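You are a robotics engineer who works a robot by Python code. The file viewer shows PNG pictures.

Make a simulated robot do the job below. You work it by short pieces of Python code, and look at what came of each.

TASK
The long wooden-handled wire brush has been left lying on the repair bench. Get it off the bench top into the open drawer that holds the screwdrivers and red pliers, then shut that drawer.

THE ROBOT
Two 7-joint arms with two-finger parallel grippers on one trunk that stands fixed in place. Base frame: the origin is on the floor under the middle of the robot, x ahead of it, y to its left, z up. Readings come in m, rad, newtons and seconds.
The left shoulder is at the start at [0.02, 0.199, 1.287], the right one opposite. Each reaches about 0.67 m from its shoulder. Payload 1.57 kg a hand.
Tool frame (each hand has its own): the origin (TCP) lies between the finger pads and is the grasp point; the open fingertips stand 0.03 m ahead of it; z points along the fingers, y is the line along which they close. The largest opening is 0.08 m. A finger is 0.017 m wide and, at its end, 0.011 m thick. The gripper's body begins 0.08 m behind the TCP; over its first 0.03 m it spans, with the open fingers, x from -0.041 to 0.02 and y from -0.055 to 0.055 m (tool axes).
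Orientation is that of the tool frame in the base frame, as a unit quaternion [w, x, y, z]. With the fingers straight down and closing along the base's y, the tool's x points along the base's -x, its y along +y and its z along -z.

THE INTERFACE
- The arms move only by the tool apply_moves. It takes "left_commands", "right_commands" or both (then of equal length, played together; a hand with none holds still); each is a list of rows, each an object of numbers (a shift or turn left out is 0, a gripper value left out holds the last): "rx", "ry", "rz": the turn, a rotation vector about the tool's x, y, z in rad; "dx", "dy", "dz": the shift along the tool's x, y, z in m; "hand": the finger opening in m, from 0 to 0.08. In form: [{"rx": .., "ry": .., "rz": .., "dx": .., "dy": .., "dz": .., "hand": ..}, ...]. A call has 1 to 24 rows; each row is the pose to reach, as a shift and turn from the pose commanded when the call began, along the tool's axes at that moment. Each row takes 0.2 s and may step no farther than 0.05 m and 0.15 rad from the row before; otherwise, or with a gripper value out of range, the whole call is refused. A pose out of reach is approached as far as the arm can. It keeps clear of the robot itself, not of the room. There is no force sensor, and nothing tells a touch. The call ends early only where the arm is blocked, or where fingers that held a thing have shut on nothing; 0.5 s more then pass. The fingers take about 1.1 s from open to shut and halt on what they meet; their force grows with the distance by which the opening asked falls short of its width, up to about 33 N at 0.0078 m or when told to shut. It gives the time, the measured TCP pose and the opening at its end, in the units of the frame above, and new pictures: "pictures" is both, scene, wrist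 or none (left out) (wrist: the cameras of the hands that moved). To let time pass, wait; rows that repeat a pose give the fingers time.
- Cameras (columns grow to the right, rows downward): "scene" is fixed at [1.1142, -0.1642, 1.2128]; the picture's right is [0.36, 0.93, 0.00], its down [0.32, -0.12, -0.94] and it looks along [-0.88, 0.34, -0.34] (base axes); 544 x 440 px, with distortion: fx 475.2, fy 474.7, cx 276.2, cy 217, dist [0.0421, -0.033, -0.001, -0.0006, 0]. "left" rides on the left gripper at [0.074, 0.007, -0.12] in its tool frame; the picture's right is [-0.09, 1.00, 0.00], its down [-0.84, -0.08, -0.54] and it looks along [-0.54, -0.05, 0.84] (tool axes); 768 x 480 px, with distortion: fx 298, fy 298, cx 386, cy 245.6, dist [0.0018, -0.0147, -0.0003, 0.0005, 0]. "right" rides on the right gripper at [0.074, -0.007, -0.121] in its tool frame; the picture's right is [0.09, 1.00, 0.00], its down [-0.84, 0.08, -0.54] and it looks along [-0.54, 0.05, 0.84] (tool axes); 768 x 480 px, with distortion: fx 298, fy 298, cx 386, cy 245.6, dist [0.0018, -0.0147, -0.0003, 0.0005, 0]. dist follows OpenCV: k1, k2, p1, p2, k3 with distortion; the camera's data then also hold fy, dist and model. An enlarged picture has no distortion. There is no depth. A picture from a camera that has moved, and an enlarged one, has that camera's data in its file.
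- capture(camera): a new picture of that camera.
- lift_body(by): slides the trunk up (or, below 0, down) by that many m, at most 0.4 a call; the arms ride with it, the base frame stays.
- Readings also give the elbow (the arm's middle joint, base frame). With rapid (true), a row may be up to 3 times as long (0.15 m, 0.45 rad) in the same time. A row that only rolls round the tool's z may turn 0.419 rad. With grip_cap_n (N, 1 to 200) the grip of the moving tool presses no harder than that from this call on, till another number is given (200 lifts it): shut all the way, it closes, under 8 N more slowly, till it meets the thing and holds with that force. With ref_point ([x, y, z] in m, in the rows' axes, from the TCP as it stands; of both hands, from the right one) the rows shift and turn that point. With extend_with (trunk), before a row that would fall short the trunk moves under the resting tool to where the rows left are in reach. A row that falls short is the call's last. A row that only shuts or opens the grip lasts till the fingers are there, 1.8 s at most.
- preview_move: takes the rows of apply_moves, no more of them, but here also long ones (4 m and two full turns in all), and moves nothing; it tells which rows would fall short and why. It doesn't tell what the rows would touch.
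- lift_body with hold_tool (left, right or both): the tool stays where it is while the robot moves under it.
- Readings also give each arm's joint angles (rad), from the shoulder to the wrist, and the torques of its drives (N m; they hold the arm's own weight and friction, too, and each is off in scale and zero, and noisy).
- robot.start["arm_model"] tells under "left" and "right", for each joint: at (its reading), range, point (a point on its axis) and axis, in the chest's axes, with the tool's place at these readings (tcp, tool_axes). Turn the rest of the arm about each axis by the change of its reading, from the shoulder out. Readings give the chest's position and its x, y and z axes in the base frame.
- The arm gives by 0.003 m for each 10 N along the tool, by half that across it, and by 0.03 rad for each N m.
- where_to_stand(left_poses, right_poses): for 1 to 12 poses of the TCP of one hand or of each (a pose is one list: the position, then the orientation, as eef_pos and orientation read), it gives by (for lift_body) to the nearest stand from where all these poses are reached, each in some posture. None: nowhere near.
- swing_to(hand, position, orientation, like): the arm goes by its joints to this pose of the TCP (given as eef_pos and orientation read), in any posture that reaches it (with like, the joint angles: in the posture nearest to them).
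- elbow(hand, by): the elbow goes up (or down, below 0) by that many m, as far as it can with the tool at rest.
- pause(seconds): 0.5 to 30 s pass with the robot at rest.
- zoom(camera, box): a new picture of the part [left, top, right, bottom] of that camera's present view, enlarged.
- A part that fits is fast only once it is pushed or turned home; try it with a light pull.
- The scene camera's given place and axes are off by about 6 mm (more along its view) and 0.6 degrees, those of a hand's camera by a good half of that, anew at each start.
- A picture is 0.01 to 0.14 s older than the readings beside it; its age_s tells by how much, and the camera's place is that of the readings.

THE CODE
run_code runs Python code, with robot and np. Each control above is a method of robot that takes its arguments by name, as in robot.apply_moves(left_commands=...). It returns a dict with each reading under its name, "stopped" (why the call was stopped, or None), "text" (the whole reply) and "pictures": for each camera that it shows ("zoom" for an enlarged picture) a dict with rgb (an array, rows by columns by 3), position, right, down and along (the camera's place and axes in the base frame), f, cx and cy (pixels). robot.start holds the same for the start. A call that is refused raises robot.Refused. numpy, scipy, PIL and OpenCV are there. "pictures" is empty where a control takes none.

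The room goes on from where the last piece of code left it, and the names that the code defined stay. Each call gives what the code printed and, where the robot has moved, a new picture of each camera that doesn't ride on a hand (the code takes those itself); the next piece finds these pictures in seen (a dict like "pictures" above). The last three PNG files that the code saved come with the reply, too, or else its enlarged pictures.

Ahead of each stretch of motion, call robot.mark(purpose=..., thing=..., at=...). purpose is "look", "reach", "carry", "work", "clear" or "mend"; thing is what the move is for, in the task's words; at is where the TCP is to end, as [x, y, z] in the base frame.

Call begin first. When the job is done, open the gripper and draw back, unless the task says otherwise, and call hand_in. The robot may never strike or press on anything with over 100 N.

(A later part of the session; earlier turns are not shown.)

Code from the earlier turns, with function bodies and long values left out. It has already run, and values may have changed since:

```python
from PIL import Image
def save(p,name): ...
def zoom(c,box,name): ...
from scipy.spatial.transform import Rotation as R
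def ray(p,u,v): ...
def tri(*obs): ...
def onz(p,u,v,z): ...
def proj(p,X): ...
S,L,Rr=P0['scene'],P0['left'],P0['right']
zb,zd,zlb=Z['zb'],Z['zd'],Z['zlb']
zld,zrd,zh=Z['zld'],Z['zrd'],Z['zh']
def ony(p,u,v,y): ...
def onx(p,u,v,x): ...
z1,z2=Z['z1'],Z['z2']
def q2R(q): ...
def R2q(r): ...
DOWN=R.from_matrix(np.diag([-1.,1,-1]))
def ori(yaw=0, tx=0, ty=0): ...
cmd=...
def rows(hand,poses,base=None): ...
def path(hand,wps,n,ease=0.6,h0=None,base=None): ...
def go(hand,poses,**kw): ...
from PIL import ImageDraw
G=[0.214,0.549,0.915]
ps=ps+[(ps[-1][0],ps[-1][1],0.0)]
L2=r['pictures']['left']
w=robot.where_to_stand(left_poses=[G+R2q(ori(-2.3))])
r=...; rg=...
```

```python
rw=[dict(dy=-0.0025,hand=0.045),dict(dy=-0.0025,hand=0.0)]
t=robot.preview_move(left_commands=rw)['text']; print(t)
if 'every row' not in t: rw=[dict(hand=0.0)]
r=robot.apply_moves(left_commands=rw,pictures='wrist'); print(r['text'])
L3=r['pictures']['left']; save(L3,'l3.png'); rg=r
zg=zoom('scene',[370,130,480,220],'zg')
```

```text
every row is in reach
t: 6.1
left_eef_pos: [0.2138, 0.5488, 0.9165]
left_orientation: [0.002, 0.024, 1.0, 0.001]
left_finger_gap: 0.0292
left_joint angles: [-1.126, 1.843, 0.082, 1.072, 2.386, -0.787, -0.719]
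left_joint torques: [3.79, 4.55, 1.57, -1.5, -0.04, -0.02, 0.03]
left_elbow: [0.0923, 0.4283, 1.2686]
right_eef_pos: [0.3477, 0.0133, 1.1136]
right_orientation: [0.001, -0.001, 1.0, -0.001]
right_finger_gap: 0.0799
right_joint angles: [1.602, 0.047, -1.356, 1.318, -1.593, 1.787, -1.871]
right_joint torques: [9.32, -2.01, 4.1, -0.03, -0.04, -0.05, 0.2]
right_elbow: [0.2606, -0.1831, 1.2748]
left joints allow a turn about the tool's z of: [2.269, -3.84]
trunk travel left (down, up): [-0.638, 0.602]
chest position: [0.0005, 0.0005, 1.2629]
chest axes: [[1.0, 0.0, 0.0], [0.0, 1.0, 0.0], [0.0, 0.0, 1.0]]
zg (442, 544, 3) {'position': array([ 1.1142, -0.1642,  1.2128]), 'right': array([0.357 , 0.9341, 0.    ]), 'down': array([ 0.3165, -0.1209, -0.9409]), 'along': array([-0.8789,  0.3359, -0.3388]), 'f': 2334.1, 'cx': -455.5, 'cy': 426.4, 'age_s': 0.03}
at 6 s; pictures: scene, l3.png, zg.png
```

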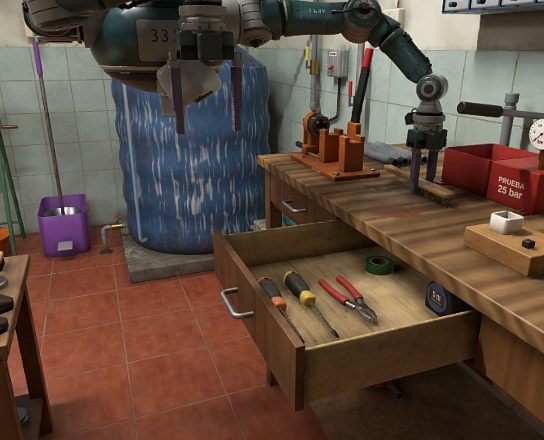

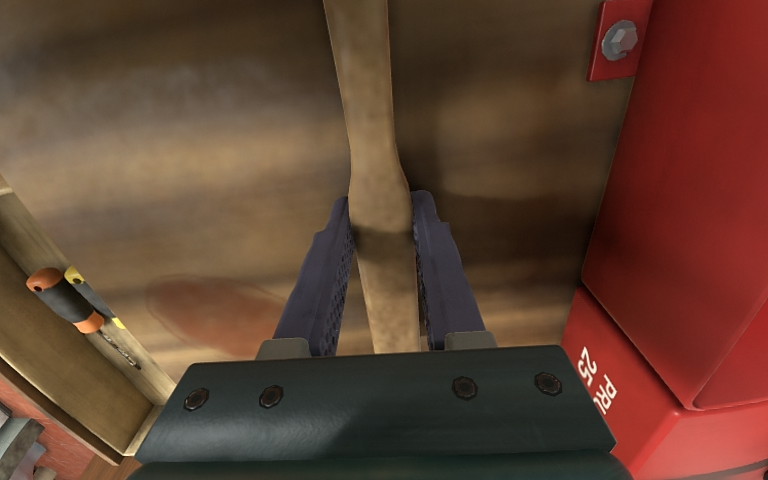

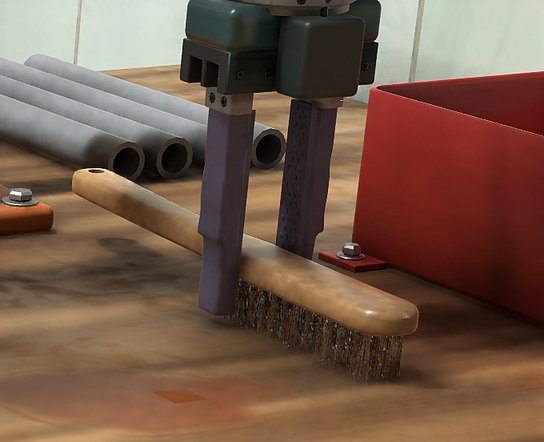

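```python
print('vise base',onz(z1,378,174,0.872),onz(zb,74,207,0.872),onz(z1,192,79,0.872))
print('vise jaw',onz(z1,416,136,0.885),onz(z1,490,131,0.885))
print('lever',[ony(S,370,50,y) for y in (0.42,0.48,0.55)],[ony(S,355,122,y) for y in (0.42,0.48,0.55)])
cmd['left']=(np.array(rg['left_eef_pos']),q2R(rg['left_orientation']))
# brush and hand points in the tool frame
BP=[[x,y,z] for x in np.linspace(-0.11,0.178,30) for y in (-0.015,0.015) for z in (0.003,0.022)]+[[x,y,0.044] for x in np.linspace(-0.1,0.018,12) for y in (-0.012,0.012)]
HP=[[x,y,z] for x in (-0.041,0.02) for y in (-0.055,0,0.055) for z in (-0.08,-0.095,-0.11)]+[[x,y,z] for x in (-0.0085,0.0085) for y in (-0.03,0.03) for z in np.linspace(-0.08,0.03,8)]
BP=np.array(BP);HP=np.array(HP)
BOX={'bench':([-0.36,0.332,0.843],[1.2,0.9,0.873]),'front':([0.172,0.048,0.72],[0.635,0.076,0.838]),'side':([0.178,0.06,0.73],[0.194,0.5,0.828]),'floor':([0.18,0.06,0.73],[0.63,0.5,0.742]),'visebase':([-0.33,0.38,0.87],[0.04,0.53,0.895]),'vise':([-0.33,0.40,0.87],[0.01,0.50,1.0]),'roll':([0.265,0.367,0.742],[0.335,0.43,0.765]),'sd':([0.293,0.1,0.742],[0.51,0.3,0.778])}
def clear(poses,pts):
    out={}
    for k,(lo,hi) in BOX.items():
        ds=[]
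        for t in poses:
            X=t[0]+t[1].apply(pts); ds.append(np.linalg.norm(np.maximum(0,np.maximum(np.array(lo)-X,X-np.array(hi))),axis=1).min())
        out[k]=np.round(np.array(ds)*1000).astype(int).tolist()
    return out
carry=path('left',[([0.219,0.53,0.96],ori(0)),([0.235,0.40,0.975],ori(35)),([0.243,0.25,0.955],ori(78,-4)),([0.243,0.195,0.89],ori(92,-14))],20,ease=0.5)
for k,v in clear(carry,BP).items(): print(k,v)
prev=cmd['left'];st=[]
for t in carry: st.append((round(np.linalg.norm(t[0]-prev[0]),3),round((t[1]*prev[1].inv()).magnitude(),3)));prev=t
print(np.array(st).T)
rest=[([0.243,0.21,0.838],ori(92,-15)),([0.243,0.268,0.825],ori(92,-11)),([0.243,0.27,0.786],ori(92,0))]
print(robot.preview_move(left_commands=rows('left',carry+rest))['text'])
```

```text
vise base [0.0239 0.4215 0.872 ] [0.0298 0.5538 0.872 ] [-0.2691  0.4149  0.872 ]
vise jaw [-0.0087  0.4659  0.885 ] [-0.0029  0.5182  0.885 ]
lever [array([0.1575, 0.42  , 1.2024]), array([0.0593, 0.48  , 1.2013]), array([-0.0554,  0.55  ,  1.2   ])] [array([0.1116, 0.42  , 1.0412]), array([0.0086, 0.48  , 1.0236]), array([-0.1115,  0.55  ,  1.003 ])]
bench [13, 28, 40, 45, 49, 53, 55, 57, 58, 57, 54, 49, 43, 37, 30, 17, 19, 17, 23, 31]
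front [455, 454, 451, 443, 426, 396, 352, 299, 249, 204, 164, 135, 118, 110, 106, 99, 88, 77, 67, 57]
side [68, 79, 88, 91, 95, 98, 101, 104, 105, 105, 103, 101, 97, 94, 90, 79, 62, 48, 38, 33]
floor [148, 161, 173, 177, 180, 184, 186, 188, 189, 188, 185, 180, 174, 168, 161, 147, 129, 112, 96, 81]
visebase [15, 28, 40, 45, 49, 53, 57, 65, 101, 141, 176, 200, 212, 216, 213, 207, 203, 201, 201, 201]
vise [46, 41, 36, 33, 35, 38, 45, 68, 116, 164, 203, 229, 243, 246, 243, 239, 237, 236, 236, 236]
roll [157, 166, 174, 174, 172, 169, 166, 165, 166, 165, 162, 157, 151, 145, 140, 131, 120, 111, 106, 104]
sd [253, 257, 259, 255, 248, 236, 220, 201, 184, 171, 160, 151, 144, 137, 130, 116, 99, 83, 71, 61]
[[0.014 0.015 0.014 0.011 0.016 0.022 0.027 0.031 0.031 0.029 0.029 0.028
  0.026 0.023 0.019 0.018 0.019 0.017 0.015 0.014]
 [0.006 0.012 0.019 0.031 0.06  0.097 0.132 0.154 0.151 0.145 0.15  0.144
  0.129 0.109 0.087 0.074 0.066 0.057 0.049 0.044]]
left hand would fall short: row 4 (row 4: the arm would meet the robot's body; short by 0.005 m and 0.017 rad; another posture of the arm reaches the last pose; with extend_with the robot looks for a place from which the rows are in reach)
at 6 s; pictures: scene
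```

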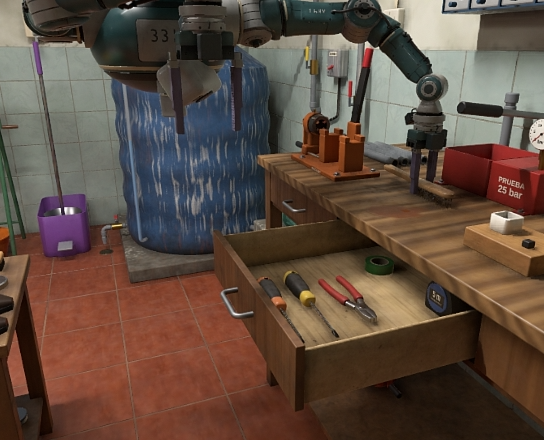

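```python
AM=robot.start['arm_model']
def fk(hand,q,chest):
    m=AM[hand]; pts=[np.array(p,float) for p in m['point']]+[np.array(m['tcp'])]; ax=[np.array(a,float) for a in m['axis']]; T=R.from_matrix(np.array(m['tool_axes']).T)
    for i in range(7):
        rr=R.from_rotvec(ax[i]/np.linalg.norm(ax[i])*(q[i]-m['at'][i]))
        for j in range(i+1,8): pts[j]=pts[i]+rr.apply(pts[j]-pts[i])
        for j in range(i+1,7): ax[j]=rr.apply(ax[j])
        T=rr*T
    return np.array(pts)+np.array(chest),T,ax
print(fk('left',rg['left_joint angles'],rg['chest position'])[0].round(3))
def pv(ps,hand='left'): return robot.preview_move(**{hand+'_commands':rows(hand,ps)})['text']
for w in ([0.214,0.549,0.96],[0.214,0.549,0.99],[0.23,0.54,0.96],[0.214,0.50,0.95],[0.24,0.50,0.95],[0.24,0.45,0.95],[0.24,0.40,0.96]):
    print(w,pv(path('left',[(w,ori(0))],6,ease=0)))
zoom('scene',[285,20,415,190],'zv');
```

```text
[[0.02  0.138 1.263]
 [0.02  0.199 1.263]
 [0.038 0.269 1.271]
 [0.092 0.429 1.268]
 [0.13  0.483 1.232]
 [0.214 0.549 1.126]
 [0.214 0.549 1.071]
 [0.214 0.549 0.916]]
[0.214, 0.549, 0.96] every row is in reach
[0.214, 0.549, 0.99] left hand would fall short: row 6 (row 6: the arm would meet the robot's body; short by 0.008 m and 0.0 rad; another posture of the arm reaches the last pose; with extend_with the robot looks for a place from which the rows are in reach)
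[0.23, 0.54, 0.96] every row is in reach
[0.214, 0.5, 0.95] left hand would fall short: row 5 (row 5: the arm would meet the robot's body; short by 0.003 m and 0.0 rad; another posture of the arm reaches the last pose; with extend_with the robot looks for a place from which the rows are in reach)
[0.24, 0.5, 0.95] every row is in reach
[0.24, 0.45, 0.95] left hand would fall short: row 4 (row 4: the arm would meet the robot's body; short by 0.007 m and 0.0 rad; another posture of the arm reaches the last pose; with extend_with the robot looks for a place from which the rows are in reach)
[0.24, 0.4, 0.96] left hand would fall short: row 3 (row 3: the arm would meet the robot's body; short by 0.017 m and 0.0 rad; another posture of the arm reaches the last pose; with extend_with the robot looks for a place from which the rows are in reach)
zv (442, 544, 3) {'position': array([ 1.1142, -0.1642,  1.2128]), 'right': array([0.357 , 0.9341, 0.    ]), 'down': array([ 0.3165, -0.1209, -0.9409]), 'along': array([-0.8789,  0.3359, -0.3388]), 'f': 1242.6, 'cx': 79.4, 'cy': 511.7, 'age_s': 0.03}
at 6 s; pictures: scene, zv.png
```

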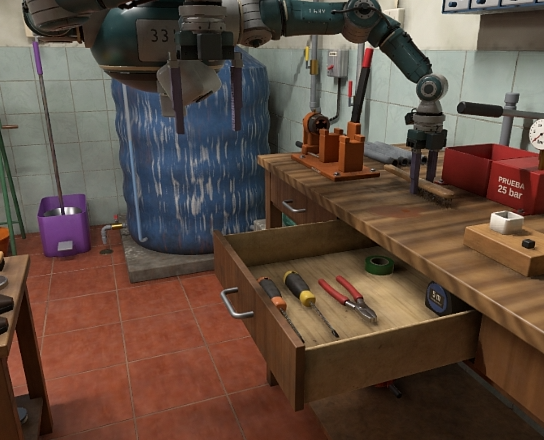

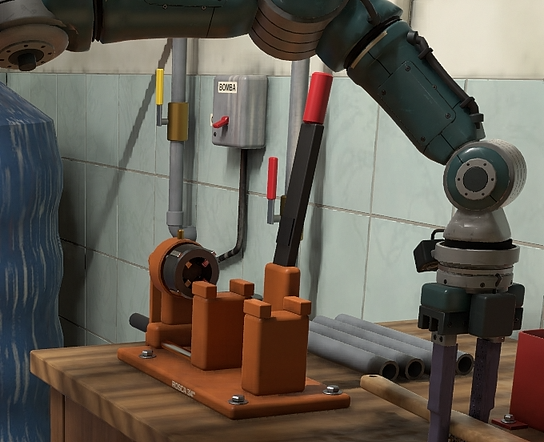

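```python
from scipy.optimize import least_squares
def ik(hand,p,r,chest,q0,ez=None,w=1e-3):
    lo,hi=np.array(AM[hand]['range']).T
    def f(q):
        P,T,_=fk(hand,q,chest)
        e=list(P[7]-p)+list(0.3*(T*r.inv()).as_rotvec())
        if ez is not None: e.append(0.3*(P[3][2]-ez))
        return np.r_[e,w*(q-q0)]
    s=least_squares(f,np.clip(q0,lo+1e-4,hi-1e-4),bounds=(lo,hi)); P,T,_=fk(hand,s.x,chest)
    return s.x,P,np.linalg.norm(P[7]-p)
q=np.array(rg['left_joint angles']); ch=rg['chest position']
for ez in np.arange(1.268,1.10,-0.02):
    q,P,e=ik('left',*cmd['left'],ch,q,ez); print(round(ez,3),q.round(2),P[3].round(3),round(e,4))
for name,wp in {'a':[([0.25,0.52,0.945],ori(0)),([0.29,0.42,0.95],ori(30)),([0.27,0.27,0.945],ori(75,-4)),([0.243,0.195,0.89],ori(92,-14))],
 'b':[([0.225,0.52,0.945],ori(0,-5)),([0.25,0.40,0.95],ori(30,-14)),([0.25,0.25,0.95],ori(75,-14)),([0.243,0.195,0.89],ori(92,-14))],
 'c':[([0.225,0.52,0.945],ori(-5)),([0.25,0.40,0.95],ori(-15)),([0.25,0.25,0.95],ori(-50)),([0.243,0.15,0.89],ori(-90,-14))]}.items():
    print(name,pv(path('left',wp,22,ease=0.4)))
```

```text
1.268 [-1.1   1.83  0.09  1.08  2.35 -0.79 -0.7 ] [0.089 0.43  1.268] 0.0
1.248 [-1.15  1.73  0.3   1.1   2.12 -0.86 -0.61] [0.073 0.434 1.259] 0.0012
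1.228 [-1.15  1.7   0.35  1.12  2.05 -0.89 -0.58] [0.067 0.436 1.257] 0.0027
1.208 [-1.15  1.67  0.39  1.13  2.   -0.9  -0.56] [0.062 0.436 1.255] 0.004
1.188 [-1.15  1.65  0.42  1.15  1.96 -0.91 -0.54] [0.058 0.437 1.253] 0.0052
1.168 [-1.15  1.63  0.44  1.16  1.93 -0.92 -0.53] [0.054 0.437 1.252] 0.0063
1.148 [-1.15  1.62  0.46  1.17  1.9  -0.93 -0.51] [0.051 0.438 1.251] 0.0073
1.128 [-1.15  1.6   0.48  1.18  1.87 -0.94 -0.5 ] [0.048 0.438 1.25 ] 0.0083
1.108 [-1.15  1.59  0.5   1.2   1.85 -0.95 -0.5 ] [0.045 0.438 1.249] 0.0093
a left hand would fall short: row 6, 14, 15, 16, 17, 18, 19, 20, 21, 22 (row 6: the arm would meet the robot's body; short by 0.019 m and 0.07 rad; another posture of the arm reaches the last pose; with extend_with the robot looks for a place from which the rows are in reach)
b left hand would fall short: row 13, 17, 18, 19, 20, 21, 22 (row 13: the arm would meet the robot's body; short by 0.02 m and 0.105 rad; another posture of the arm reaches the last pose; with extend_with the robot looks for a place from which the rows are in reach)
c left hand would fall short: row 10, 12, 13, 14, 15, 16, 17, 18, 19, 20, 21, 22 (row 10: the arm would meet the robot's body; short by 0.011 m and 0.035 rad; another posture of the arm reaches the last pose; with extend_with the robot looks for a place from which the rows are in reach)
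at 6 s; pictures: scene
```

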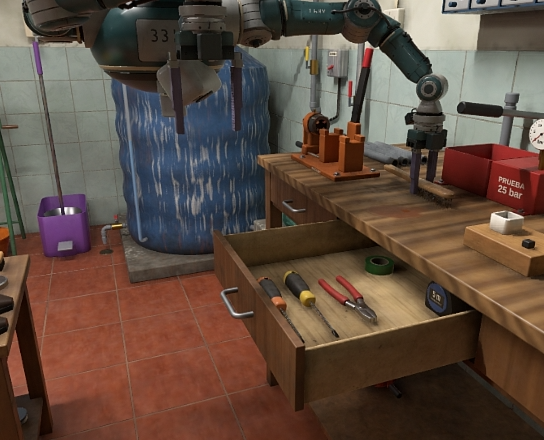

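```python
q=np.array(rg['left_joint angles'])
q,P,e=ik('left',np.array([0.222,0.549,0.96]),ori(-2.7),ch,q); print(q.round(2),P[3].round(3))
for ez in np.arange(1.28,1.10,-0.02):
    q,P,e=ik('left',np.array([0.222,0.549,0.96]),ori(-2.7),ch,q,ez); print(round(ez,3),q.round(2),P[3].round(3),round(e,4))
tail=[([0.235,0.40,0.975],ori(35)),([0.243,0.25,0.955],ori(78,-4)),([0.243,0.195,0.89],ori(92,-14))]
for w,o in [([0.214,0.56,0.965],ori(-3)),([0.214,0.58,0.965],ori(-3)),([0.24,0.56,0.965],ori(-3)),([0.24,0.57,0.98],ori(-3)),([0.22,0.55,0.96],ori(20)),([0.22,0.55,0.96],ori(-20)),([0.22,0.54,0.96],ori(-3,-10)),([0.22,0.52,0.96],ori(-3,-15,8))]:
    print(w,pv(path('left',[(w,o)]+tail,24,ease=0.4))[:150])
```

```text
[-0.74  1.91 -0.24  1.16  2.39 -0.86 -0.69] [0.088 0.427 1.3  ]
1.28 [-0.64  1.75 -0.08  1.16  2.07 -0.99 -0.56] [0.066 0.435 1.28 ] 0.0
1.26 [-0.69  1.63  0.17  1.16  1.84 -1.12 -0.5 ] [0.052 0.438 1.26 ] 0.0
1.24 [-0.2   1.51 -0.14  1.16  1.65 -1.24 -0.48] [0.042 0.438 1.24 ] 0.0001
1.22 [-0.23  1.4   0.06  1.16  1.49 -1.35 -0.48] [0.037 0.436 1.22 ] 0.0
1.2 [-0.17  1.3   0.18  1.16  1.33 -1.46 -0.5 ] [0.036 0.431 1.2  ] 0.0
1.18 [-0.09  1.2   0.28  1.16  1.16 -1.57 -0.53] [0.038 0.425 1.18 ] 0.0
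1.16 [-0.    1.09  0.38  1.16  0.97 -1.68 -0.59] [0.044 0.416 1.16 ] 0.0
1.14 [ 0.11  0.96  0.51  1.16  0.74 -1.79 -0.69] [0.057 0.403 1.14 ] 0.0
1.12 [ 0.28  0.8   0.69  1.16  0.39 -1.91 -0.87] [0.083 0.383 1.12 ] 0.0
[0.214, 0.56, 0.965] left hand would fall short: row 6 (row 6: the arm would meet the robot's body; short by 0.005 m and 0.017 rad; another posture of the arm reaches the 
[0.214, 0.58, 0.965] left hand would fall short: row 8 (row 8: the arm would meet the robot's body; short by 0.016 m and 0.052 rad; another posture of the arm reaches the 
[0.24, 0.56, 0.965] left hand would fall short: row 9 (row 9: the arm would meet the robot's body; short by 0.032 m and 0.122 rad; another posture of the arm reaches the 
[0.24, 0.57, 0.98] left hand would fall short: row 9 (row 9: the arm would meet the robot's body; short by 0.023 m and 0.087 rad; another posture of the arm reaches the 
[0.22, 0.55, 0.96] left hand would fall short: row 8, 18, 19, 20, 21, 22, 23, 24 (row 8: the arm would meet the robot's body; short by 0.02 m and 0.035 rad; another post
[0.22, 0.55, 0.96] left hand would fall short: row 8 (row 8: the arm would meet the robot's body; short by 0.007 m and 0.052 rad; another posture of the arm reaches the 
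[0.22, 0.54, 0.96] left hand would fall short: row 8 (row 8: the arm would meet the robot's body; short by 0.01 m and 0.052 rad; another posture of the arm reaches the l
[0.22, 0.52, 0.96] left hand would fall short: row 2, 3, 4, 5, 6, 7, 15, 18, 19, 20, 21, 22, 23, 24 (row 2: joint 1 at its end (1 is at the shoulder); short by 0.01 m an
at 6 s; pictures: scene
```

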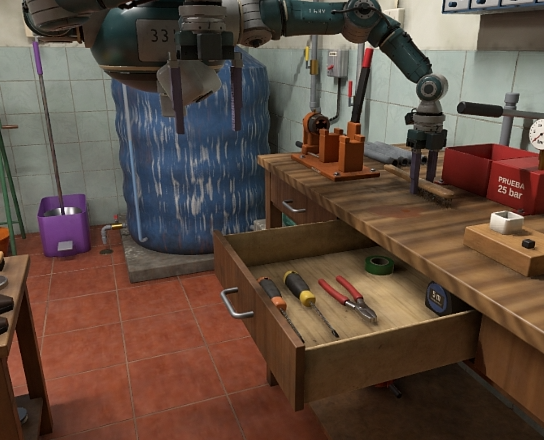

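```python
def jac(hand,q,chest):
    P,T,ax=fk(hand,q,chest)
    return np.array([np.r_[np.cross(a,P[7]-P[i]),a] for i,a in enumerate(ax)]).T,P,T
def track(hand,q,poses,chest):
    q=np.array(q,float);out=[]
    for t in poses:
        for _ in range(8):
            J,P,T=jac(hand,q,chest); e=np.r_[t[0]-P[7],(t[1]*T.inv()).as_rotvec()]
            q=q+0.6*J.T@np.linalg.solve(J@J.T+1e-5*np.eye(6),e)
        out.append((q.copy(),P,np.linalg.norm(e[:3])))
    return out
b=(np.array([0.222,0.549,0.96]),ori(-2.7))
wp=tail+rest+[([0.243,0.23,0.89],ori(92)),([0.26,0.02,0.89],ori(90,0,-12)),([0.28,0.02,0.82],ori(90,0,-15)),([0.28,0.33,0.815],ori(90,30,-10))]
q=np.array([-0.74,1.91,-0.24,1.16,2.39,-0.86,-0.69])
for ez in np.arange(1.28,1.15,-0.02):
    q,P,e=ik('left',*b,ch,q,ez)
    if ez>1.23: continue
    print('ez',ez); qq=q; bb=b
    for w in wp:
        o=track('left',qq,path('left',[w],8,ease=0,base=bb),ch); qq,P,e=o[-1]; bb=(np.array(w[0]),w[1]); print('  ',w[0],qq.round(2),P[3].round(2),P[5].round(2),round(e,4))
```

```text
ez 1.22
   [0.235, 0.4, 0.975] [-0.53  1.32  0.38  1.94  1.31 -1.5   0.88] [0.02 0.43 1.21] [0.24 0.4  1.18] 0.0
   [0.243, 0.25, 0.955] [ 0.17  1.01 -0.37  2.22  1.08 -1.72  2.12] [0.07 0.4  1.13] [0.24 0.26 1.16] 0.0
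   [0.243, 0.195, 0.89] [ 0.06  0.8  -0.44  2.05  0.94 -1.53  2.25] [0.05 0.36 1.09] [0.24 0.25 1.09] 0.0
   [0.243, 0.21, 0.838] [ 0.01  0.77 -0.46  1.84  0.92 -1.34  2.08] [0.05 0.36 1.08] [0.24 0.26 1.04] 0.0
   [0.243, 0.268, 0.825] [-0.02  0.86 -0.42  1.73  0.96 -1.28  1.96] [0.04 0.37 1.1 ] [0.24 0.31 1.03] 0.0
   [0.243, 0.27, 0.786] [ 0.04  0.73 -0.56  1.63  0.66 -1.29  2.07] [0.05 0.35 1.08] [0.24 0.27 1.  ] 0.0
   [0.243, 0.23, 0.89] [ 0.11  0.79 -0.5   2.09  0.74 -1.71  2.31] [0.06 0.36 1.09] [0.24 0.23 1.1 ] 0.0
   [0.26, 0.02, 0.89] [ 0.33  0.13 -1.01  1.88  0.18 -1.83  2.62] [0.11 0.21 1.04] [0.22 0.02 1.1 ] 0.0
   [0.28, 0.02, 0.82] [ 0.31  0.13 -1.05  1.57  0.1  -1.48  2.62] [0.11 0.21 1.04] [0.23 0.02 1.02] 0.0
   [0.28, 0.33, 0.815] [ 0.26  0.74 -0.92  1.63  0.19 -1.51  2.44] [0.08 0.35 1.08] [0.25 0.22 0.99] 0.0001
ez 1.2
   [0.235, 0.4, 0.975] [-0.35  1.17  0.33  1.94  1.2  -1.66  0.83] [0.01 0.42 1.17] [0.24 0.4  1.18] 0.0
   [0.243, 0.25, 0.955] [ 0.08  0.83 -0.19  2.22  0.97 -1.89  2.01] [0.06 0.37 1.1 ] [0.24 0.26 1.16] 0.0
   [0.243, 0.195, 0.89] [-0.02  0.63 -0.26  2.05  0.84 -1.68  2.13] [0.04 0.34 1.07] [0.24 0.25 1.09] 0.0
   [0.243, 0.21, 0.838] [-0.07  0.62 -0.27  1.84  0.81 -1.48  1.97] [0.03 0.33 1.06] [0.24 0.26 1.04] 0.0
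   [0.243, 0.268, 0.825] [-0.09  0.7  -0.21  1.73  0.85 -1.42  1.85] [0.03 0.35 1.08] [0.24 0.31 1.03] 0.0
   [0.243, 0.27, 0.786] [-0.03  0.6  -0.37  1.63  0.56 -1.38  1.94] [0.04 0.33 1.06] [0.24 0.27 1.  ] 0.0
   [0.243, 0.23, 0.89] [ 0.02  0.63 -0.33  2.09  0.63 -1.82  2.17] [0.05 0.33 1.07] [0.24 0.23 1.1 ] 0.0
   [0.26, 0.02, 0.89] [ 0.24  0.06 -0.9   1.88  0.06 -1.85  2.49] [0.09 0.19 1.03] [0.22 0.02 1.1 ] 0.0
   [0.28, 0.02, 0.82] [ 0.22  0.07 -0.93  1.57  0.01 -1.49  2.5 ] [0.09 0.19 1.03] [0.23 0.02 1.02] 0.0
   [0.28, 0.33, 0.815] [ 0.16  0.67 -0.74  1.63  0.1  -1.52  2.32] [0.07 0.33 1.07] [0.25 0.22 0.99] 0.0001
ez 1.18
   [0.235, 0.4, 0.975] [-0.2   0.97  0.36  1.94  1.04 -1.87  0.72] [0.02 0.4  1.13] [0.24 0.4  1.18] 0.0
   [0.243, 0.25, 0.955] [ 0.05  0.57 -0.01  2.22  0.77 -2.11  1.81] [0.06 0.33 1.06] [0.24 0.26 1.16] 0.0
   [0.243, 0.195, 0.89] [-0.07  0.38 -0.06  2.05  0.65 -1.86  1.92] [0.03 0.29 1.04] [0.24 0.25 1.09] 0.0
   [0.243, 0.21, 0.838] [-0.11  0.38 -0.05  1.84  0.64 -1.65  1.78] [0.02 0.29 1.04] [0.24 0.26 1.04] 0.0
   [0.243, 0.268, 0.825] [-0.12  0.47  0.02  1.73  0.66 -1.59  1.67] [0.02 0.31 1.05] [0.24 0.31 1.03] 0.0
   [0.243, 0.27, 0.786] [-0.09  0.41 -0.13  1.63  0.39 -1.48  1.75] [0.03 0.29 1.04] [0.24 0.27 1.  ] 0.0
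   [0.243, 0.23, 0.89] [-0.04  0.4  -0.14  2.09  0.42 -1.95  1.93] [0.04 0.29 1.04] [0.24 0.23 1.1 ] 0.0
   [0.26, 0.02, 0.89] [ 0.1  -0.06 -0.75  1.88 -0.12 -1.84  2.29] [0.06 0.17 1.03] [0.22 0.02 1.1 ] 0.0
   [0.28, 0.02, 0.82] [ 0.1  -0.04 -0.76  1.57 -0.14 -1.48  2.33] [0.06 0.17 1.03] [0.23 0.02 1.02] 0.0
   [0.28, 0.33, 0.815] [ 0.03  0.53 -0.49  1.63 -0.06 -1.53  2.13] [0.05 0.31 1.05] [0.25 0.22 0.99] 0.0001
ez 1.16
   [0.235, 0.4, 0.975] [-0.06  0.76  0.44  1.94  0.83 -2.07  0.57] [0.03 0.37 1.1 ] [0.24 0.4  1.18] 0.0
   [0.243, 0.25, 0.955] [ 0.07  0.28  0.14  2.22  0.46 -2.29  1.5 ] [0.06 0.27 1.04] [0.24 0.26 1.16] 0.0
   [0.243, 0.195, 0.89] [-0.06  0.09  0.14  2.05  0.38 -2.02  1.63] [0.03 0.22 1.02] [0.24 0.25 1.09] 0.0
   [0.243, 0.21, 0.838] [-0.09  0.11  0.17  1.84  0.39 -1.79  1.52] [0.02 0.23 1.02] [0.24 0.26 1.04] 0.0
   [0.243, 0.268, 0.825] [-0.08  0.22  0.25  1.73  0.42 -1.73  1.43] [0.03 0.26 1.03] [0.24 0.31 1.03] 0.0
   [0.243, 0.27, 0.786] [-0.09  0.18  0.11  1.63  0.18 -1.55  1.51] [0.02 0.24 1.03] [0.24 0.27 1.  ] 0.0
   [0.243, 0.23, 0.89] [-0.05  0.13  0.05  2.09  0.14 -2.03  1.63] [0.03 0.23 1.02] [0.24 0.23 1.1 ] 0.0
   [0.26, 0.02, 0.89] [-0.05 -0.25 -0.58  1.88 -0.36 -1.78  2.03] [0.03 0.13 1.03] [0.22 0.02 1.1 ] 0.0
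   [0.28, 0.02, 0.82] [-0.03 -0.21 -0.54  1.57 -0.32 -1.43  2.11] [0.04 0.14 1.03] [0.23 0.02 1.02] 0.0
   [0.28, 0.33, 0.815] [-0.05  0.31 -0.22  1.63 -0.26 -1.49  1.89] [0.03 0.27 1.03] [0.25 0.22 0.99] 0.0001
at 6 s; pictures: none, as the robot has not moved
```

```python
ps=path('left',[([0.222,0.549,0.96],ori(-2.7))],3,ease=0.4)
t=pv(ps); print(t)
assert 'every row' in t
robot.mark(purpose='carry',thing='wooden-handled wire brush',at=[0.243,0.27,0.786])
r=go('left',ps)
r=robot.elbow(hand='left',by=float(1.225-r['left_elbow'][2])); print(r['text'])
carry=path('left',[([0.235,0.41,0.972],ori(30)),([0.243,0.25,0.955],ori(78,-4)),([0.243,0.195,0.89],ori(92,-14))],17,ease=0.4)
print(pv(carry+rest))
zg=zoom('scene',[370,110,480,200],'zg')
```

```text
every row is in reach
stopped None
t 8.1
left_eef_pos [0.2224, 0.5495, 0.9574]
left_orientation [0.002, 0.024, 1.0, 0.001]
left_finger_gap 0.0292
left_joint angles [-0.707, 1.754, -0.026, 1.141, 2.075, -0.986, -0.565]
left_joint torques [3.4, 8.27, 2.84, -1.11, -0.06, 0.09, 0.1]
left_elbow [0.07, 0.4333, 1.2779]
chest position [0.0005, 0.0004, 1.263]
right_eef_pos [0.3477, 0.0132, 1.1136]
err [ 0.0004  0.0005 -0.0026] [ 0.002 -0.004 -0.001]
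t: 9.3
left_eef_pos: [0.2228, 0.5487, 0.9581]
left_orientation: [0.002, 0.024, 1.0, 0.0]
left_finger_gap: 0.0292
left_joint angles: [-0.658, 1.663, 0.096, 1.148, 1.899, -1.094, -0.515]
left_joint torques: [5.98, 8.25, 0.63, -0.76, 0.15, 0.11, 0.06]
left_elbow: [0.0548, 0.4378, 1.2637]
left hand out of reach, approached as far as the arm can: row 1
right_eef_pos: [0.3473, 0.013, 1.114]
right_orientation: [0.001, -0.001, 1.0, -0.001]
right_finger_gap: 0.0799
right_joint angles: [1.614, 0.045, -1.349, 1.312, -1.587, 1.798, -1.873]
right_joint torques: [8.52, -1.4, 3.67, 0.12, -0.14, -0.13, 0.23]
right_elbow: [0.2623, -0.1825, 1.2742]
trunk travel left (down, up): [-0.638, 0.602]
chest position: [-0.0008, -0.0, 1.2587]
chest axes: [[1.0, 0.0, -0.0003], [0.0, 1.0, -0.0003], [0.0003, 0.0003, 1.0]]
left hand would fall short: row 12, 13, 14, 15, 16, 17, 18, 19, 20 (row 12: the arm would meet the robot's body; short by 0.008 m and 0.035 rad; another posture of the arm reaches the last pose; with extend_with the robot looks for a place from which the rows are in reach)
zg (442, 544, 3) {'position': array([ 1.1142, -0.1642,  1.2128]), 'right': array([0.357 , 0.9341, 0.    ]), 'down': array([ 0.3165, -0.1209, -0.9409]), 'along': array([-0.8789,  0.3359, -0.3388]), 'f': 2336.2, 'cx': -455.9, 'cy': 524.2, 'age_s': 0.054}
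at 9 s; pictures: scene, zg.png
```

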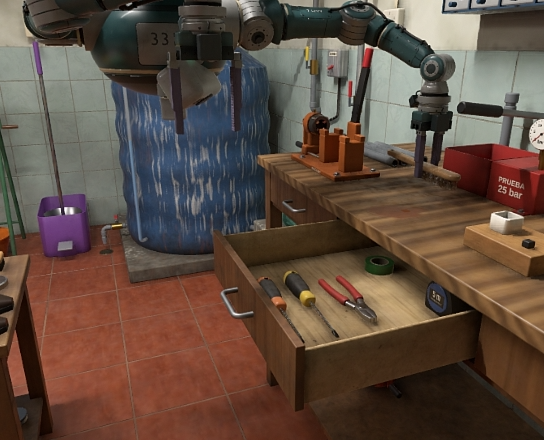

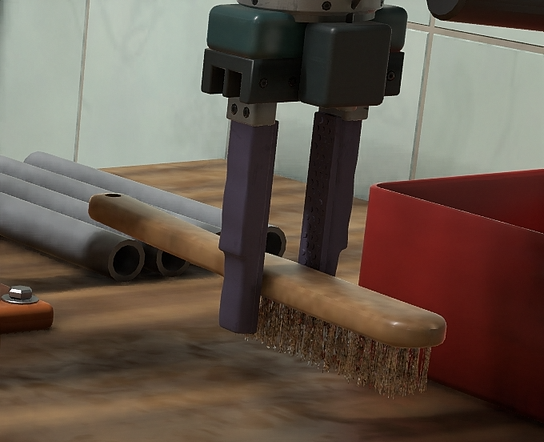

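```python
re=r; ch=re['chest position']; cmd['left']=(np.array(re['left_eef_pos']),q2R(re['left_orientation']))
for t,(qq,P,e) in zip(carry,track('left',re['left_joint angles'],carry,ch)): print(t[0].round(3),qq.round(2),P[3].round(2))
V={'noyaw':[([0.235,0.41,0.96],ori(0)),([0.243,0.25,0.945],ori(0,-4)),([0.243,0.195,0.89],ori(0,-14))],
'neg':[([0.235,0.41,0.96],ori(-10)),([0.243,0.22,0.945],ori(-60,-4)),([0.243,0.13,0.9],ori(-90,-14))],
'low':[([0.235,0.41,0.95],ori(30)),([0.243,0.25,0.94],ori(70,0)),([0.243,0.195,0.88],ori(92,-10))],
'lean':[([0.235,0.41,0.97],ori(30,-12)),([0.243,0.25,0.97],ori(70,-15)),([0.243,0.195,0.89],ori(92,-15))],
'fwd':[([0.27,0.41,0.96],ori(20)),([0.29,0.25,0.935],ori(55,-4)),([0.25,0.195,0.88],ori(92,-14))],
'high':[([0.235,0.43,1.03],ori(20)),([0.243,0.25,0.99],ori(70,-4)),([0.243,0.195,0.89],ori(92,-14))],
'late':[([0.235,0.41,0.955],ori(5)),([0.243,0.27,0.935],ori(30,-4)),([0.243,0.195,0.88],ori(92,-14))],
}
for k,wp in V.items():
    for n in (8,17,24):
        print(k,n,pv(path('left',wp,n,ease=0.4))[:160])
```

```text
[0.224 0.532 0.962] [-0.24  1.67 -0.31  1.28  1.85 -1.09 -0.35] [0.05 0.44 1.27]
[0.226 0.515 0.965] [-0.22  1.75 -0.4   1.39  1.9  -1.   -0.21] [0.05 0.44 1.29]
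[0.228 0.495 0.967] [-0.21  1.81 -0.45  1.51  1.91 -0.95 -0.04] [0.05 0.43 1.3 ]
[0.23  0.472 0.969] [-0.23  1.87 -0.45  1.63  1.89 -0.9   0.16] [0.06 0.43 1.31]
[0.232 0.447 0.971] [-0.26  1.91 -0.43  1.75  1.86 -0.85  0.4 ] [0.06 0.43 1.32]
[0.234 0.419 0.972] [-0.31  1.96 -0.37  1.86  1.81 -0.81  0.66] [0.07 0.42 1.33]
[0.236 0.391 0.972] [-0.39  2.   -0.29  1.96  1.75 -0.78  0.96] [0.08 0.42 1.34]
[0.238 0.362 0.971] [-0.49  2.05 -0.19  2.05  1.7  -0.75  1.26] [0.09 0.41 1.34]
[0.24  0.334 0.969] [-0.6   2.11 -0.09  2.11  1.66 -0.71  1.56] [0.11 0.41 1.34]
[0.241 0.307 0.966] [-0.69  2.17  0.01  2.16  1.62 -0.68  1.84] [0.13 0.4  1.34]
[0.242 0.283 0.962] [-0.78  2.22  0.09  2.19  1.57 -0.64  2.1 ] [0.14 0.39 1.34]
[0.243 0.262 0.958] [-0.86  2.27  0.16  2.21  1.53 -0.61  2.33] [0.16 0.38 1.34]
[0.243 0.243 0.952] [-0.92  2.31  0.22  2.22  1.48 -0.59  2.51] [0.17 0.37 1.34]
[0.243 0.228 0.939] [-1.02  2.33  0.27  2.2   1.42 -0.55  2.65] [0.18 0.37 1.33]
[0.243 0.215 0.922] [-1.13  2.34  0.32  2.16  1.37 -0.5   2.74] [0.19 0.36 1.31]
[0.243 0.205 0.905] [-1.23  2.35  0.37  2.11  1.32 -0.44  2.81] [0.19 0.36 1.29]
[0.243 0.195 0.89 ] [-1.33  2.35  0.41  2.06  1.28 -0.4   2.87] [0.2  0.36 1.28]
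noyaw 8 left hand would fall short: row 6, 7, 8 (row 6: the arm would meet the robot's body; short by 0.037 m and 0.035 rad; another posture of the arm reaches the last
noyaw 17 every row is in reach
noyaw 24 left hand would fall short: row 17, 18, 19, 20, 21, 22, 23, 24 (row 17: the arm would meet the robot's body; short by 0.015 m and 0.017 rad; another posture of 
neg 8 left hand would fall short: row 5, 6, 7, 8 (row 5: the arm would meet the robot's body; short by 0.031 m and 0.175 rad; another posture of the arm reaches the l
neg 17 left hand would fall short: row 10, 11, 12, 13, 14, 15, 16, 17 (row 10: the arm would meet the robot's body; short by 0.015 m and 0.087 rad; another posture of 
neg 24 every row is in reach
low 8 left hand would fall short: row 5, 6, 7, 8 (row 5: the arm would meet the robot's body; short by 0.011 m and 0.052 rad; another posture of the arm reaches the l
low 17 left hand would fall short: row 11, 12, 13, 14, 15, 16, 17 (row 11: the arm would meet the robot's body; short by 0.025 m and 0.122 rad; another posture of the 
low 24 left hand would fall short: row 15, 16, 17, 18, 19, 20, 21, 22, 23, 24 (row 15: the arm would meet the robot's body; short by 0.01 m and 0.052 rad; another post
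lean 8 every row is in reach
lean 17 left hand would fall short: row 14, 15, 16, 17 (row 14: the arm would meet the robot's body; short by 0.011 m and 0.052 rad; another posture of the arm reaches 
lean 24 left hand would fall short: row 20, 21, 22, 23, 24 (row 20: the arm would meet the robot's body; short by 0.016 m and 0.052 rad; another posture of the arm reac
fwd 8 left hand would fall short: row 4, 5, 6, 7, 8 (row 4: the arm would meet the robot's body; short by 0.022 m and 0.07 rad; another posture of the arm reaches the
fwd 17 left hand would fall short: row 8, 9, 10, 11, 12, 13, 14, 15, 16, 17 (row 8: the arm would meet the robot's body; short by 0.011 m and 0.035 rad; another postur
fwd 24 left hand would fall short: row 12, 13, 14, 15, 16, 17, 18, 19, 20, 21, 22, 23, 24 (row 12: the arm would meet the robot's body; short by 0.017 m and 0.052 rad;
high 8 left hand would fall short: row 6, 7, 8 (row 6: the arm would meet the robot's body; short by 0.009 m and 0.052 rad; another posture of the arm reaches the last
high 17 left hand would fall short: row 13, 14, 15, 16, 17 (row 13: the arm would meet the robot's body; short by 0.022 m and 0.105 rad; another posture of the arm reac
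high 24 left hand would fall short: row 17, 18, 19, 20, 21, 22, 23, 24 (row 17: the arm would meet the robot's body; short by 0.016 m and 0.087 rad; another posture of 
late 8 every row is in reach
late 17 left hand would fall short: row 9, 10, 11, 12, 13, 14, 15, 16, 17 (row 9: the arm would meet the robot's body; short by 0.019 m and 0.122 rad; another posture o
late 24 left hand would fall short: row 12, 13, 14, 15, 16, 17, 18, 19, 20, 21, 22, 23, 24 (row 12: the arm would meet the robot's body; short by 0.012 m and 0.052 rad;
at 9 s; pictures: scene
```

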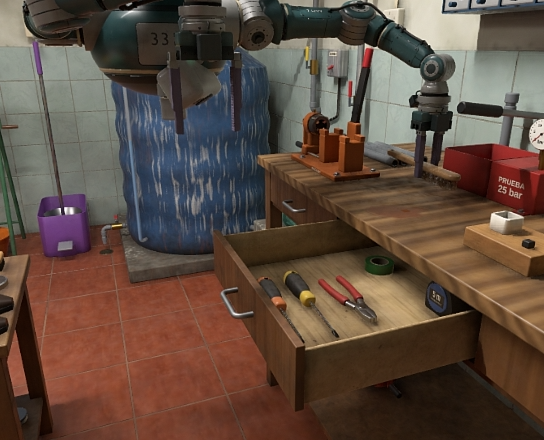

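```python
BOX['pump']=([0.322,0.52,1.075],[0.362,0.8,1.115]); BOX['block']=([0.47,0.39,0.87],[0.68,0.55,0.94]); BOX['redbox']=([0.12,0.66,0.87],[0.45,0.85,0.98])
HP=np.vstack([HP,[[0.05*np.cos(a),0.05*np.sin(a),z] for a in np.linspace(0,6.28,12) for z in (-0.13,-0.17,-0.21)]])
q0=np.array(re['left_joint angles'])
for E,ez,qi in [(([0.243,0.225,0.96],ori(85,-10)),1.15,[-0.2,1.1,0.0,2.2,1.1,-1.6,2.1]),(([0.243,0.20,0.93],ori(92,-14)),1.14,[-0.1,1.0,-0.2,2.2,1.1,-1.6,2.2]),(([0.243,0.195,0.90],ori(92,-14)),1.12,[-0.1,1.0,-0.2,2.2,1.1,-1.6,2.2])]:
    q1,P,e=ik('left',np.array(E[0]),E[1],ch,np.array(qi),ez); print(E[0],q1.round(3),P[3].round(3),e)
    ps=[]
    for s in np.linspace(0,1,13):
        P,T,_=fk('left',q0+(q1-q0)*s,ch); ps.append((P[7],T)); print('   ',P[7].round(3),(T*DOWN.inv()).as_euler('zxy',degrees=True).round(0),P[3].round(2))
    for k,v in clear(ps,np.vstack([BP,HP])).items(): print(k,min(v),end='; ')
    print(clear(ps,BP)['bench'])
```

```text
[0.243, 0.225, 0.96] [ 0.286  1.099 -0.512  2.231  1.218 -1.574  2.308] [0.075 0.406 1.15 ] 1.0160726153585793e-05
    [0.223 0.549 0.959] [-3. -0. -0.] [0.05 0.44 1.26]
    [0.215 0.523 0.947] [ 6. -3.  2.] [0.05 0.44 1.25]
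    [0.21  0.496 0.936] [15. -6.  4.] [0.04 0.44 1.25]
    [0.206 0.467 0.928] [23. -8.  6.] [0.04 0.44 1.24]
    [0.205 0.439 0.922] [ 31. -10.   7.] [0.04 0.44 1.23]
    [0.206 0.41  0.918] [ 38. -11.   8.] [0.03 0.44 1.22]
    [0.208 0.381 0.917] [ 45. -12.   9.] [0.04 0.43 1.2 ]
    [0.212 0.353 0.918] [ 52. -12.   9.] [0.04 0.43 1.19]
    [0.217 0.326 0.922] [ 58. -12.   9.] [0.04 0.43 1.18]
    [0.223 0.299 0.928] [ 65. -12.   8.] [0.05 0.42 1.17]
    [0.23  0.273 0.936] [ 71. -11.   6.] [0.06 0.42 1.16]
    [0.236 0.249 0.947] [ 78. -10.   3.] [0.06 0.41 1.16]
    [0.243 0.225 0.96 ] [ 85. -10.  -0.] [0.07 0.41 1.15]
bench 0; front 116; side 43; floor 106; visebase 34; vise 23; roll 84; sd 108; pump 51; block 136; redbox 80; [42, 25, 9, 0, 0, 0, 0, 0, 0, 0, 0, 12, 30]
[0.243, 0.2, 0.93] [ 0.302  1.06  -0.659  2.171  1.165 -1.427  2.43 ] [0.078 0.4   1.14 ] 8.83151347131854e-06
    [0.223 0.549 0.959] [-3. -0. -0.] [0.05 0.44 1.26]
    [0.213 0.526 0.944] [ 7. -3.  2.] [0.05 0.44 1.25]
    [0.205 0.501 0.93 ] [17. -5.  4.] [0.04 0.44 1.24]
    [0.201 0.473 0.918] [26. -7.  6.] [0.04 0.44 1.23]
    [0.199 0.444 0.908] [34. -9.  7.] [0.03 0.44 1.22]
    [0.2   0.414 0.901] [ 42. -10.   8.] [0.03 0.43 1.21]
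    [0.203 0.383 0.896] [ 50. -11.   8.] [0.03 0.43 1.2 ]
    [0.208 0.352 0.894] [ 57. -12.   8.] [0.04 0.43 1.19]
    [0.214 0.321 0.895] [ 64. -13.   8.] [0.04 0.42 1.18]
    [0.221 0.29  0.9  ] [ 71. -13.   7.] [0.05 0.42 1.16]
    [0.229 0.259 0.907] [ 78. -13.   5.] [0.06 0.41 1.16]
    [0.236 0.229 0.917] [ 85. -14.   3.] [0.07 0.41 1.15]
    [0.243 0.2   0.93 ] [ 92. -14.  -0.] [0.08 0.4  1.14]
bench 0; front 89; side 20; floor 84; visebase 24; vise 20; roll 61; sd 82; pump 51; block 136; redbox 80; [42, 22, 4, 0, 0, 0, 0, 0, 0, 0, 0, 0, 31]
[0.243, 0.195, 0.9] [ 0.228  0.976 -0.655  2.093  1.065 -1.4    2.379] [0.073 0.388 1.12 ] 7.74824849571521e-06
    [0.223 0.549 0.959] [-3. -0. -0.] [0.05 0.44 1.26]
    [0.209 0.529 0.941] [ 7. -2.  2.] [0.05 0.44 1.25]
    [0.199 0.505 0.924] [17. -4.  5.] [0.04 0.44 1.24]
    [0.192 0.479 0.909] [26. -6.  6.] [0.03 0.44 1.23]
    [0.188 0.451 0.896] [34. -8.  8.] [0.03 0.44 1.22]
    [0.188 0.421 0.885] [42. -9.  9.] [0.03 0.43 1.2 ]
    [0.19  0.39  0.878] [ 50. -10.   9.] [0.03 0.43 1.19]
    [0.196 0.358 0.873] [ 57. -11.   9.] [0.03 0.42 1.17]
    [0.203 0.326 0.871] [ 64. -12.   9.] [0.04 0.42 1.16]
    [0.212 0.293 0.873] [ 71. -12.   8.] [0.04 0.41 1.15]
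    [0.222 0.26  0.878] [ 78. -13.   6.] [0.05 0.4  1.14]
    [0.233 0.227 0.887] [ 85. -13.   3.] [0.06 0.4  1.13]
    [0.243 0.195 0.9  ] [ 92. -14.  -0.] [0.07 0.39 1.12]
bench 0; front 60; side 0; floor 61; visebase 15; vise 13; roll 42; sd 62; pump 51; block 136; redbox 78; [42, 19, 0, 0, 0, 0, 0, 0, 0, 0, 0, 0, 31]
at 9 s; pictures: none, as the robot has not moved
```

```python
cands=[]
for E in [([0.228,0.48,1.0],ori(10)),([0.232,0.44,1.0],ori(20)),([0.232,0.44,1.02],ori(20)),([0.235,0.40,1.02],ori(35)),([0.235,0.37,1.02],ori(45))]:
  for ez in (1.22,1.20):
    q1,P,e=ik('left',np.array(E[0]),E[1],ch,np.array([-0.4,1.3,0.3,1.8,1.35,-1.5,0.5]),ez); print(E[0],q1.round(3),P[3].round(3),round(e,4))
    ps=[]
    for s in np.linspace(0,1,9):
        P,T,_=fk('left',q0+(q1-q0)*s,ch); ps.append((P[7],T))
    print('    z',[round(float(p[0][2]),3) for p in ps],'x',[round(float(p[0][0]),3) for p in ps])
    print('   ',{k:min(v) for k,v in clear(ps,np.vstack([BP,HP])).items()})
    cands.append((E,q1))
```

```text
[0.228, 0.48, 1.0] [-0.743  1.354  0.719  1.633  1.41  -1.545  0.093] [0.01  0.436 1.22 ] 0.0
    z [0.959, 0.957, 0.958, 0.961, 0.966, 0.972, 0.98, 0.99, 1.0] x [0.223, 0.225, 0.227, 0.228, 0.229, 0.23, 0.23, 0.229, 0.228]
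    {'bench': 38, 'front': 389, 'side': 88, 'floor': 171, 'visebase': 43, 'vise': 38, 'roll': 161, 'sd': 228, 'pump': 41, 'block': 130, 'redbox': 80}
[0.228, 0.48, 1.0] [-0.512  1.277  0.592  1.633  1.319 -1.646  0.072] [0.011 0.432 1.2  ] 0.0
    z [0.959, 0.957, 0.959, 0.962, 0.967, 0.973, 0.981, 0.99, 1.0] x [0.223, 0.224, 0.225, 0.226, 0.227, 0.228, 0.229, 0.229, 0.228]
    {'bench': 39, 'front': 390, 'side': 89, 'floor': 171, 'visebase': 43, 'vise': 36, 'roll': 161, 'sd': 228, 'pump': 43, 'block': 132, 'redbox': 80}
[0.232, 0.44, 1.0] [-0.757  1.355  0.704  1.813  1.404 -1.546  0.449] [0.01  0.436 1.22 ] 0.0
    z [0.959, 0.955, 0.955, 0.958, 0.963, 0.97, 0.978, 0.989, 1.0] x [0.223, 0.225, 0.227, 0.229, 0.23, 0.231, 0.232, 0.232, 0.232]
    {'bench': 34, 'front': 337, 'side': 85, 'floor': 165, 'visebase': 42, 'vise': 38, 'roll': 152, 'sd': 208, 'pump': 40, 'block': 129, 'redbox': 80}
[0.232, 0.44, 1.0] [-0.534  1.279  0.569  1.813  1.331 -1.645  0.429] [0.01  0.432 1.2  ] 0.0
    z [0.959, 0.955, 0.955, 0.958, 0.963, 0.97, 0.979, 0.989, 1.0] x [0.223, 0.224, 0.224, 0.225, 0.227, 0.228, 0.23, 0.231, 0.232]
    {'bench': 33, 'front': 337, 'side': 84, 'floor': 165, 'visebase': 42, 'vise': 36, 'roll': 151, 'sd': 208, 'pump': 42, 'block': 131, 'redbox': 80}
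[0.232, 0.44, 1.02] [-0.727  1.348  0.763  1.827  1.416 -1.635  0.449] [0.01  0.436 1.22 ] 0.0
    z [0.959, 0.957, 0.959, 0.965, 0.973, 0.982, 0.994, 1.006, 1.02] x [0.223, 0.227, 0.23, 0.232, 0.233, 0.234, 0.234, 0.234, 0.232]
    {'bench': 38, 'front': 346, 'side': 88, 'floor': 170, 'visebase': 43, 'vise': 39, 'roll': 157, 'sd': 213, 'pump': 39, 'block': 127, 'redbox': 80}
[0.232, 0.44, 1.02] [-0.493  1.275  0.617  1.827  1.343 -1.734  0.43 ] [0.012 0.432 1.2  ] 0.0
    z [0.959, 0.957, 0.96, 0.965, 0.973, 0.983, 0.994, 1.006, 1.02] x [0.223, 0.225, 0.227, 0.228, 0.23, 0.231, 0.232, 0.233, 0.232]
    {'bench': 38, 'front': 346, 'side': 88, 'floor': 169, 'visebase': 43, 'vise': 37, 'roll': 157, 'sd': 213, 'pump': 41, 'block': 130, 'redbox': 80}
[0.235, 0.4, 1.02] [-0.646  1.366  0.655  1.981  1.421 -1.635  0.892] [0.016 0.436 1.22 ] 0.0
    z [0.959, 0.956, 0.958, 0.964, 0.972, 0.982, 0.993, 1.006, 1.02] x [0.223, 0.227, 0.23, 0.232, 0.234, 0.235, 0.235, 0.235, 0.235]
    {'bench': 35, 'front': 274, 'side': 87, 'floor': 166, 'visebase': 43, 'vise': 39, 'roll': 152, 'sd': 200, 'pump': 40, 'block': 128, 'redbox': 80}
[0.235, 0.4, 1.02] [-0.433  1.289  0.517  1.981  1.361 -1.732  0.875] [0.017 0.432 1.2  ] 0.0
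    z [0.959, 0.956, 0.958, 0.963, 0.971, 0.981, 0.993, 1.006, 1.02] x [0.223, 0.225, 0.227, 0.228, 0.23, 0.231, 0.233, 0.234, 0.235]
    {'bench': 34, 'front': 274, 'side': 86, 'floor': 165, 'visebase': 43, 'vise': 37, 'roll': 150, 'sd': 199, 'pump': 41, 'block': 132, 'redbox': 80}
[0.235, 0.37, 1.02] [-0.525  1.385  0.514  2.089  1.422 -1.634  1.206] [0.023 0.436 1.22 ] 0.0
    z [0.959, 0.956, 0.958, 0.963, 0.971, 0.981, 0.993, 1.006, 1.02] x [0.223, 0.227, 0.23, 0.232, 0.234, 0.234, 0.235, 0.235, 0.235]
    {'bench': 33, 'front': 231, 'side': 87, 'floor': 164, 'visebase': 43, 'vise': 40, 'roll': 149, 'sd': 191, 'pump': 39, 'block': 128, 'redbox': 80}
[0.235, 0.37, 1.02] [-0.346  1.302  0.4    2.089  1.37  -1.731  1.189] [0.024 0.432 1.2  ] 0.0
    z [0.959, 0.955, 0.957, 0.962, 0.97, 0.98, 0.992, 1.005, 1.02] x [0.223, 0.225, 0.226, 0.228, 0.229, 0.23, 0.231, 0.233, 0.235]
    {'bench': 31, 'front': 231, 'side': 86, 'floor': 162, 'visebase': 43, 'vise': 37, 'roll': 146, 'sd': 189, 'pump': 41, 'block': 133, 'redbox': 80}
at 9 s; pictures: none, as the robot has not moved
```

```python
E=([0.235,0.40,1.005],ori(35))
q1,P,e=ik('left',np.array(E[0]),E[1],ch,np.array([-0.4,1.3,0.5,1.98,1.35,-1.7,0.87]),1.205)
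ps=[]
for s in np.linspace(0,1,13):
    P,T,_=fk('left',q0+(q1-q0)*s,ch); ps.append((P[7],T))
c={k:min(v) for k,v in clear(ps,np.vstack([BP,HP])).items()}; print(q1.round(3),c)
assert min(c.values())>=25
robot.mark(purpose='carry',thing='wooden-handled wire brush',at=[0.243,0.27,0.786])
r=robot.swing_to(hand='left',position=E[0],orientation=R2q(E[1]),like=[float(x) for x in q1]); print(r['text'])
cmd['left']=(np.array(E[0]),E[1]); rs=r
carry=path('left',[([0.243,0.26,0.965],ori(76,-5)),([0.243,0.195,0.885],ori(92,-14))],11,ease=0.4)
print(pv(carry+rest))
print({k:min(v) for k,v in clear(carry,np.vstack([BP,HP])).items()})
L4=robot.capture(camera='left')['pictures']['left']; save(L4,'l4.png')
```

```text
[-0.509  1.313  0.506  1.971  1.357 -1.642  0.878] {'bench': 31, 'front': 265, 'side': 83, 'floor': 162, 'visebase': 42, 'vise': 36, 'roll': 146, 'sd': 195, 'pump': 41, 'block': 133, 'redbox': 80}
t: 11.6
left_eef_pos: [0.2365, 0.4004, 1.0055]
left_orientation: [-0.001, -0.299, 0.954, 0.0]
left_finger_gap: 0.0292
left_joint angles: [-0.548, 1.339, 0.52, 1.965, 1.374, -1.613, 0.881]
left_joint torques: [3.15, 6.02, 4.21, 1.79, -0.18, -0.06, 0.03]
left_elbow: [0.0175, 0.4342, 1.2096]
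right_eef_pos: [0.3476, 0.0132, 1.1136]
right_orientation: [0.001, -0.001, 1.0, -0.001]
right_finger_gap: 0.0799
right_joint angles: [1.611, 0.045, -1.353, 1.314, -1.588, 1.794, -1.871]
right_joint torques: [9.21, -1.87, 4.05, -0.05, -0.03, -0.05, 0.17]
right_elbow: [0.2586, -0.1819, 1.2761]
trunk travel left (down, up): [-0.635, 0.605]
chest position: [-0.0006, 0.0009, 1.2582]
chest axes: [[1.0, 0.0, 0.0], [0.0, 1.0, -0.0001], [0.0, 0.0001, 1.0]]
every row is in reach
{'bench': 11, 'front': 53, 'side': 32, 'floor': 76, 'visebase': 136, 'vise': 139, 'roll': 101, 'sd': 58, 'pump': 91, 'block': 146, 'redbox': 192}
at 12 s; pictures: scene, l4.png
```

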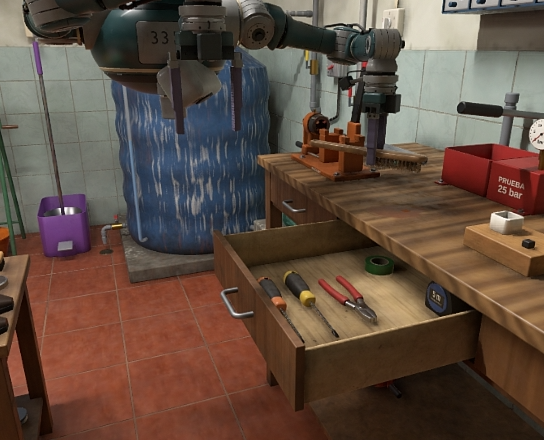

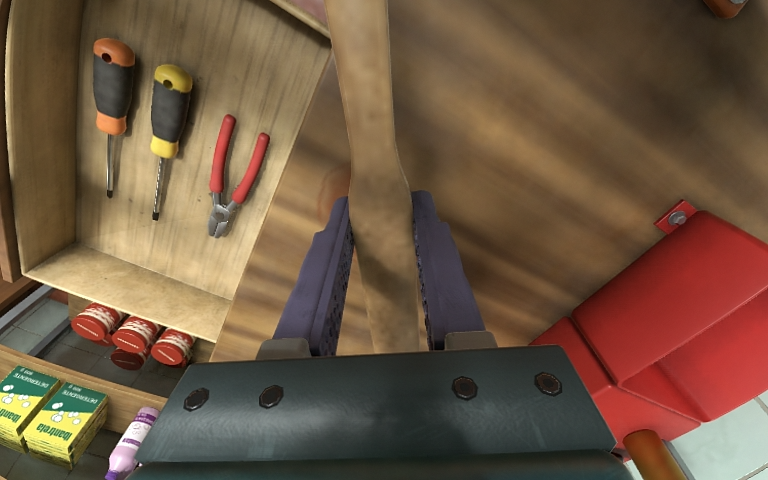

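```python
print('plier tip',tri((L4,215,236),(L,366,266),(zd,320,243)),tri((L4,215,236),(Rr,513,207)))
print('sd tip',tri((L4,155,220),(zld,463,343),(zd,252,271)),tri((L4,155,220),(Rr,469,207)))
print('orange tip',tri((L4,110,197),(zrd,236,317)))
print('yellow end',onz(L4,174,65,0.76),'orange end',onz(L4,114,38,0.76))
print('side',onz(L4,272,0,0.827),onz(L4,329,38,0.827))
print('edge',onz(L4,331,55,0.873),onz(L4,211,358,0.873))
pm=np.array(rs['left_eef_pos']); rm=q2R(rs['left_orientation'])
z=zoom('scene',[300,100,440,200],'zc')
im=Image.open('zc.png').resize((1088,884),Image.LANCZOS); d=ImageDraw.Draw(im)
for p in [[0.17,0,0.005],[0.18,0,0.005],[0.17,0,0.021],[-0.11,0,0.005],[-0.11,0,0.021],[-0.1,-0.012,0.043],[0.018,-0.012,0.043],[0.0085,-0.025,0.03],[-0.0085,-0.025,0.03]]:
    u,v=proj(z,pm+rm.apply(p))*2; d.ellipse([u-3,v-3,u+3,v+3],fill='cyan')
im.save('zc.png')
```

```text
plier tip (array([0.4909, 0.2595, 0.7499]), [0.0024, 0.0017, 0.004]) (array([0.486 , 0.2601, 0.7579]), [0.0023, 0.0023])
sd tip (array([0.5065, 0.1782, 0.748 ]), [0.0024, 0.0013, 0.0027]) (array([0.4957, 0.1812, 0.7595]), [0.0008, 0.0008])
orange tip (array([0.4975, 0.1214, 0.7561]), [0.004, 0.004])
yellow end [0.2889 0.1745 0.76  ] orange end [0.2933 0.1141 0.76  ]
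side [0.184  0.2693 0.827 ] [0.1851 0.3182 0.827 ]
edge [0.1916 0.3306 0.873 ] [0.5813 0.3294 0.873 ]
zc (442, 544, 3) {'position': array([ 1.1142, -0.1642,  1.2128]), 'right': array([0.357 , 0.9341, 0.    ]), 'down': array([ 0.3165, -0.1209, -0.9409]), 'along': array([-0.8789,  0.3359, -0.3388]), 'f': 1854.0, 'cx': -92.6, 'cy': 481.5, 'age_s': 0.022}
at 12 s; pictures: zc.png
```

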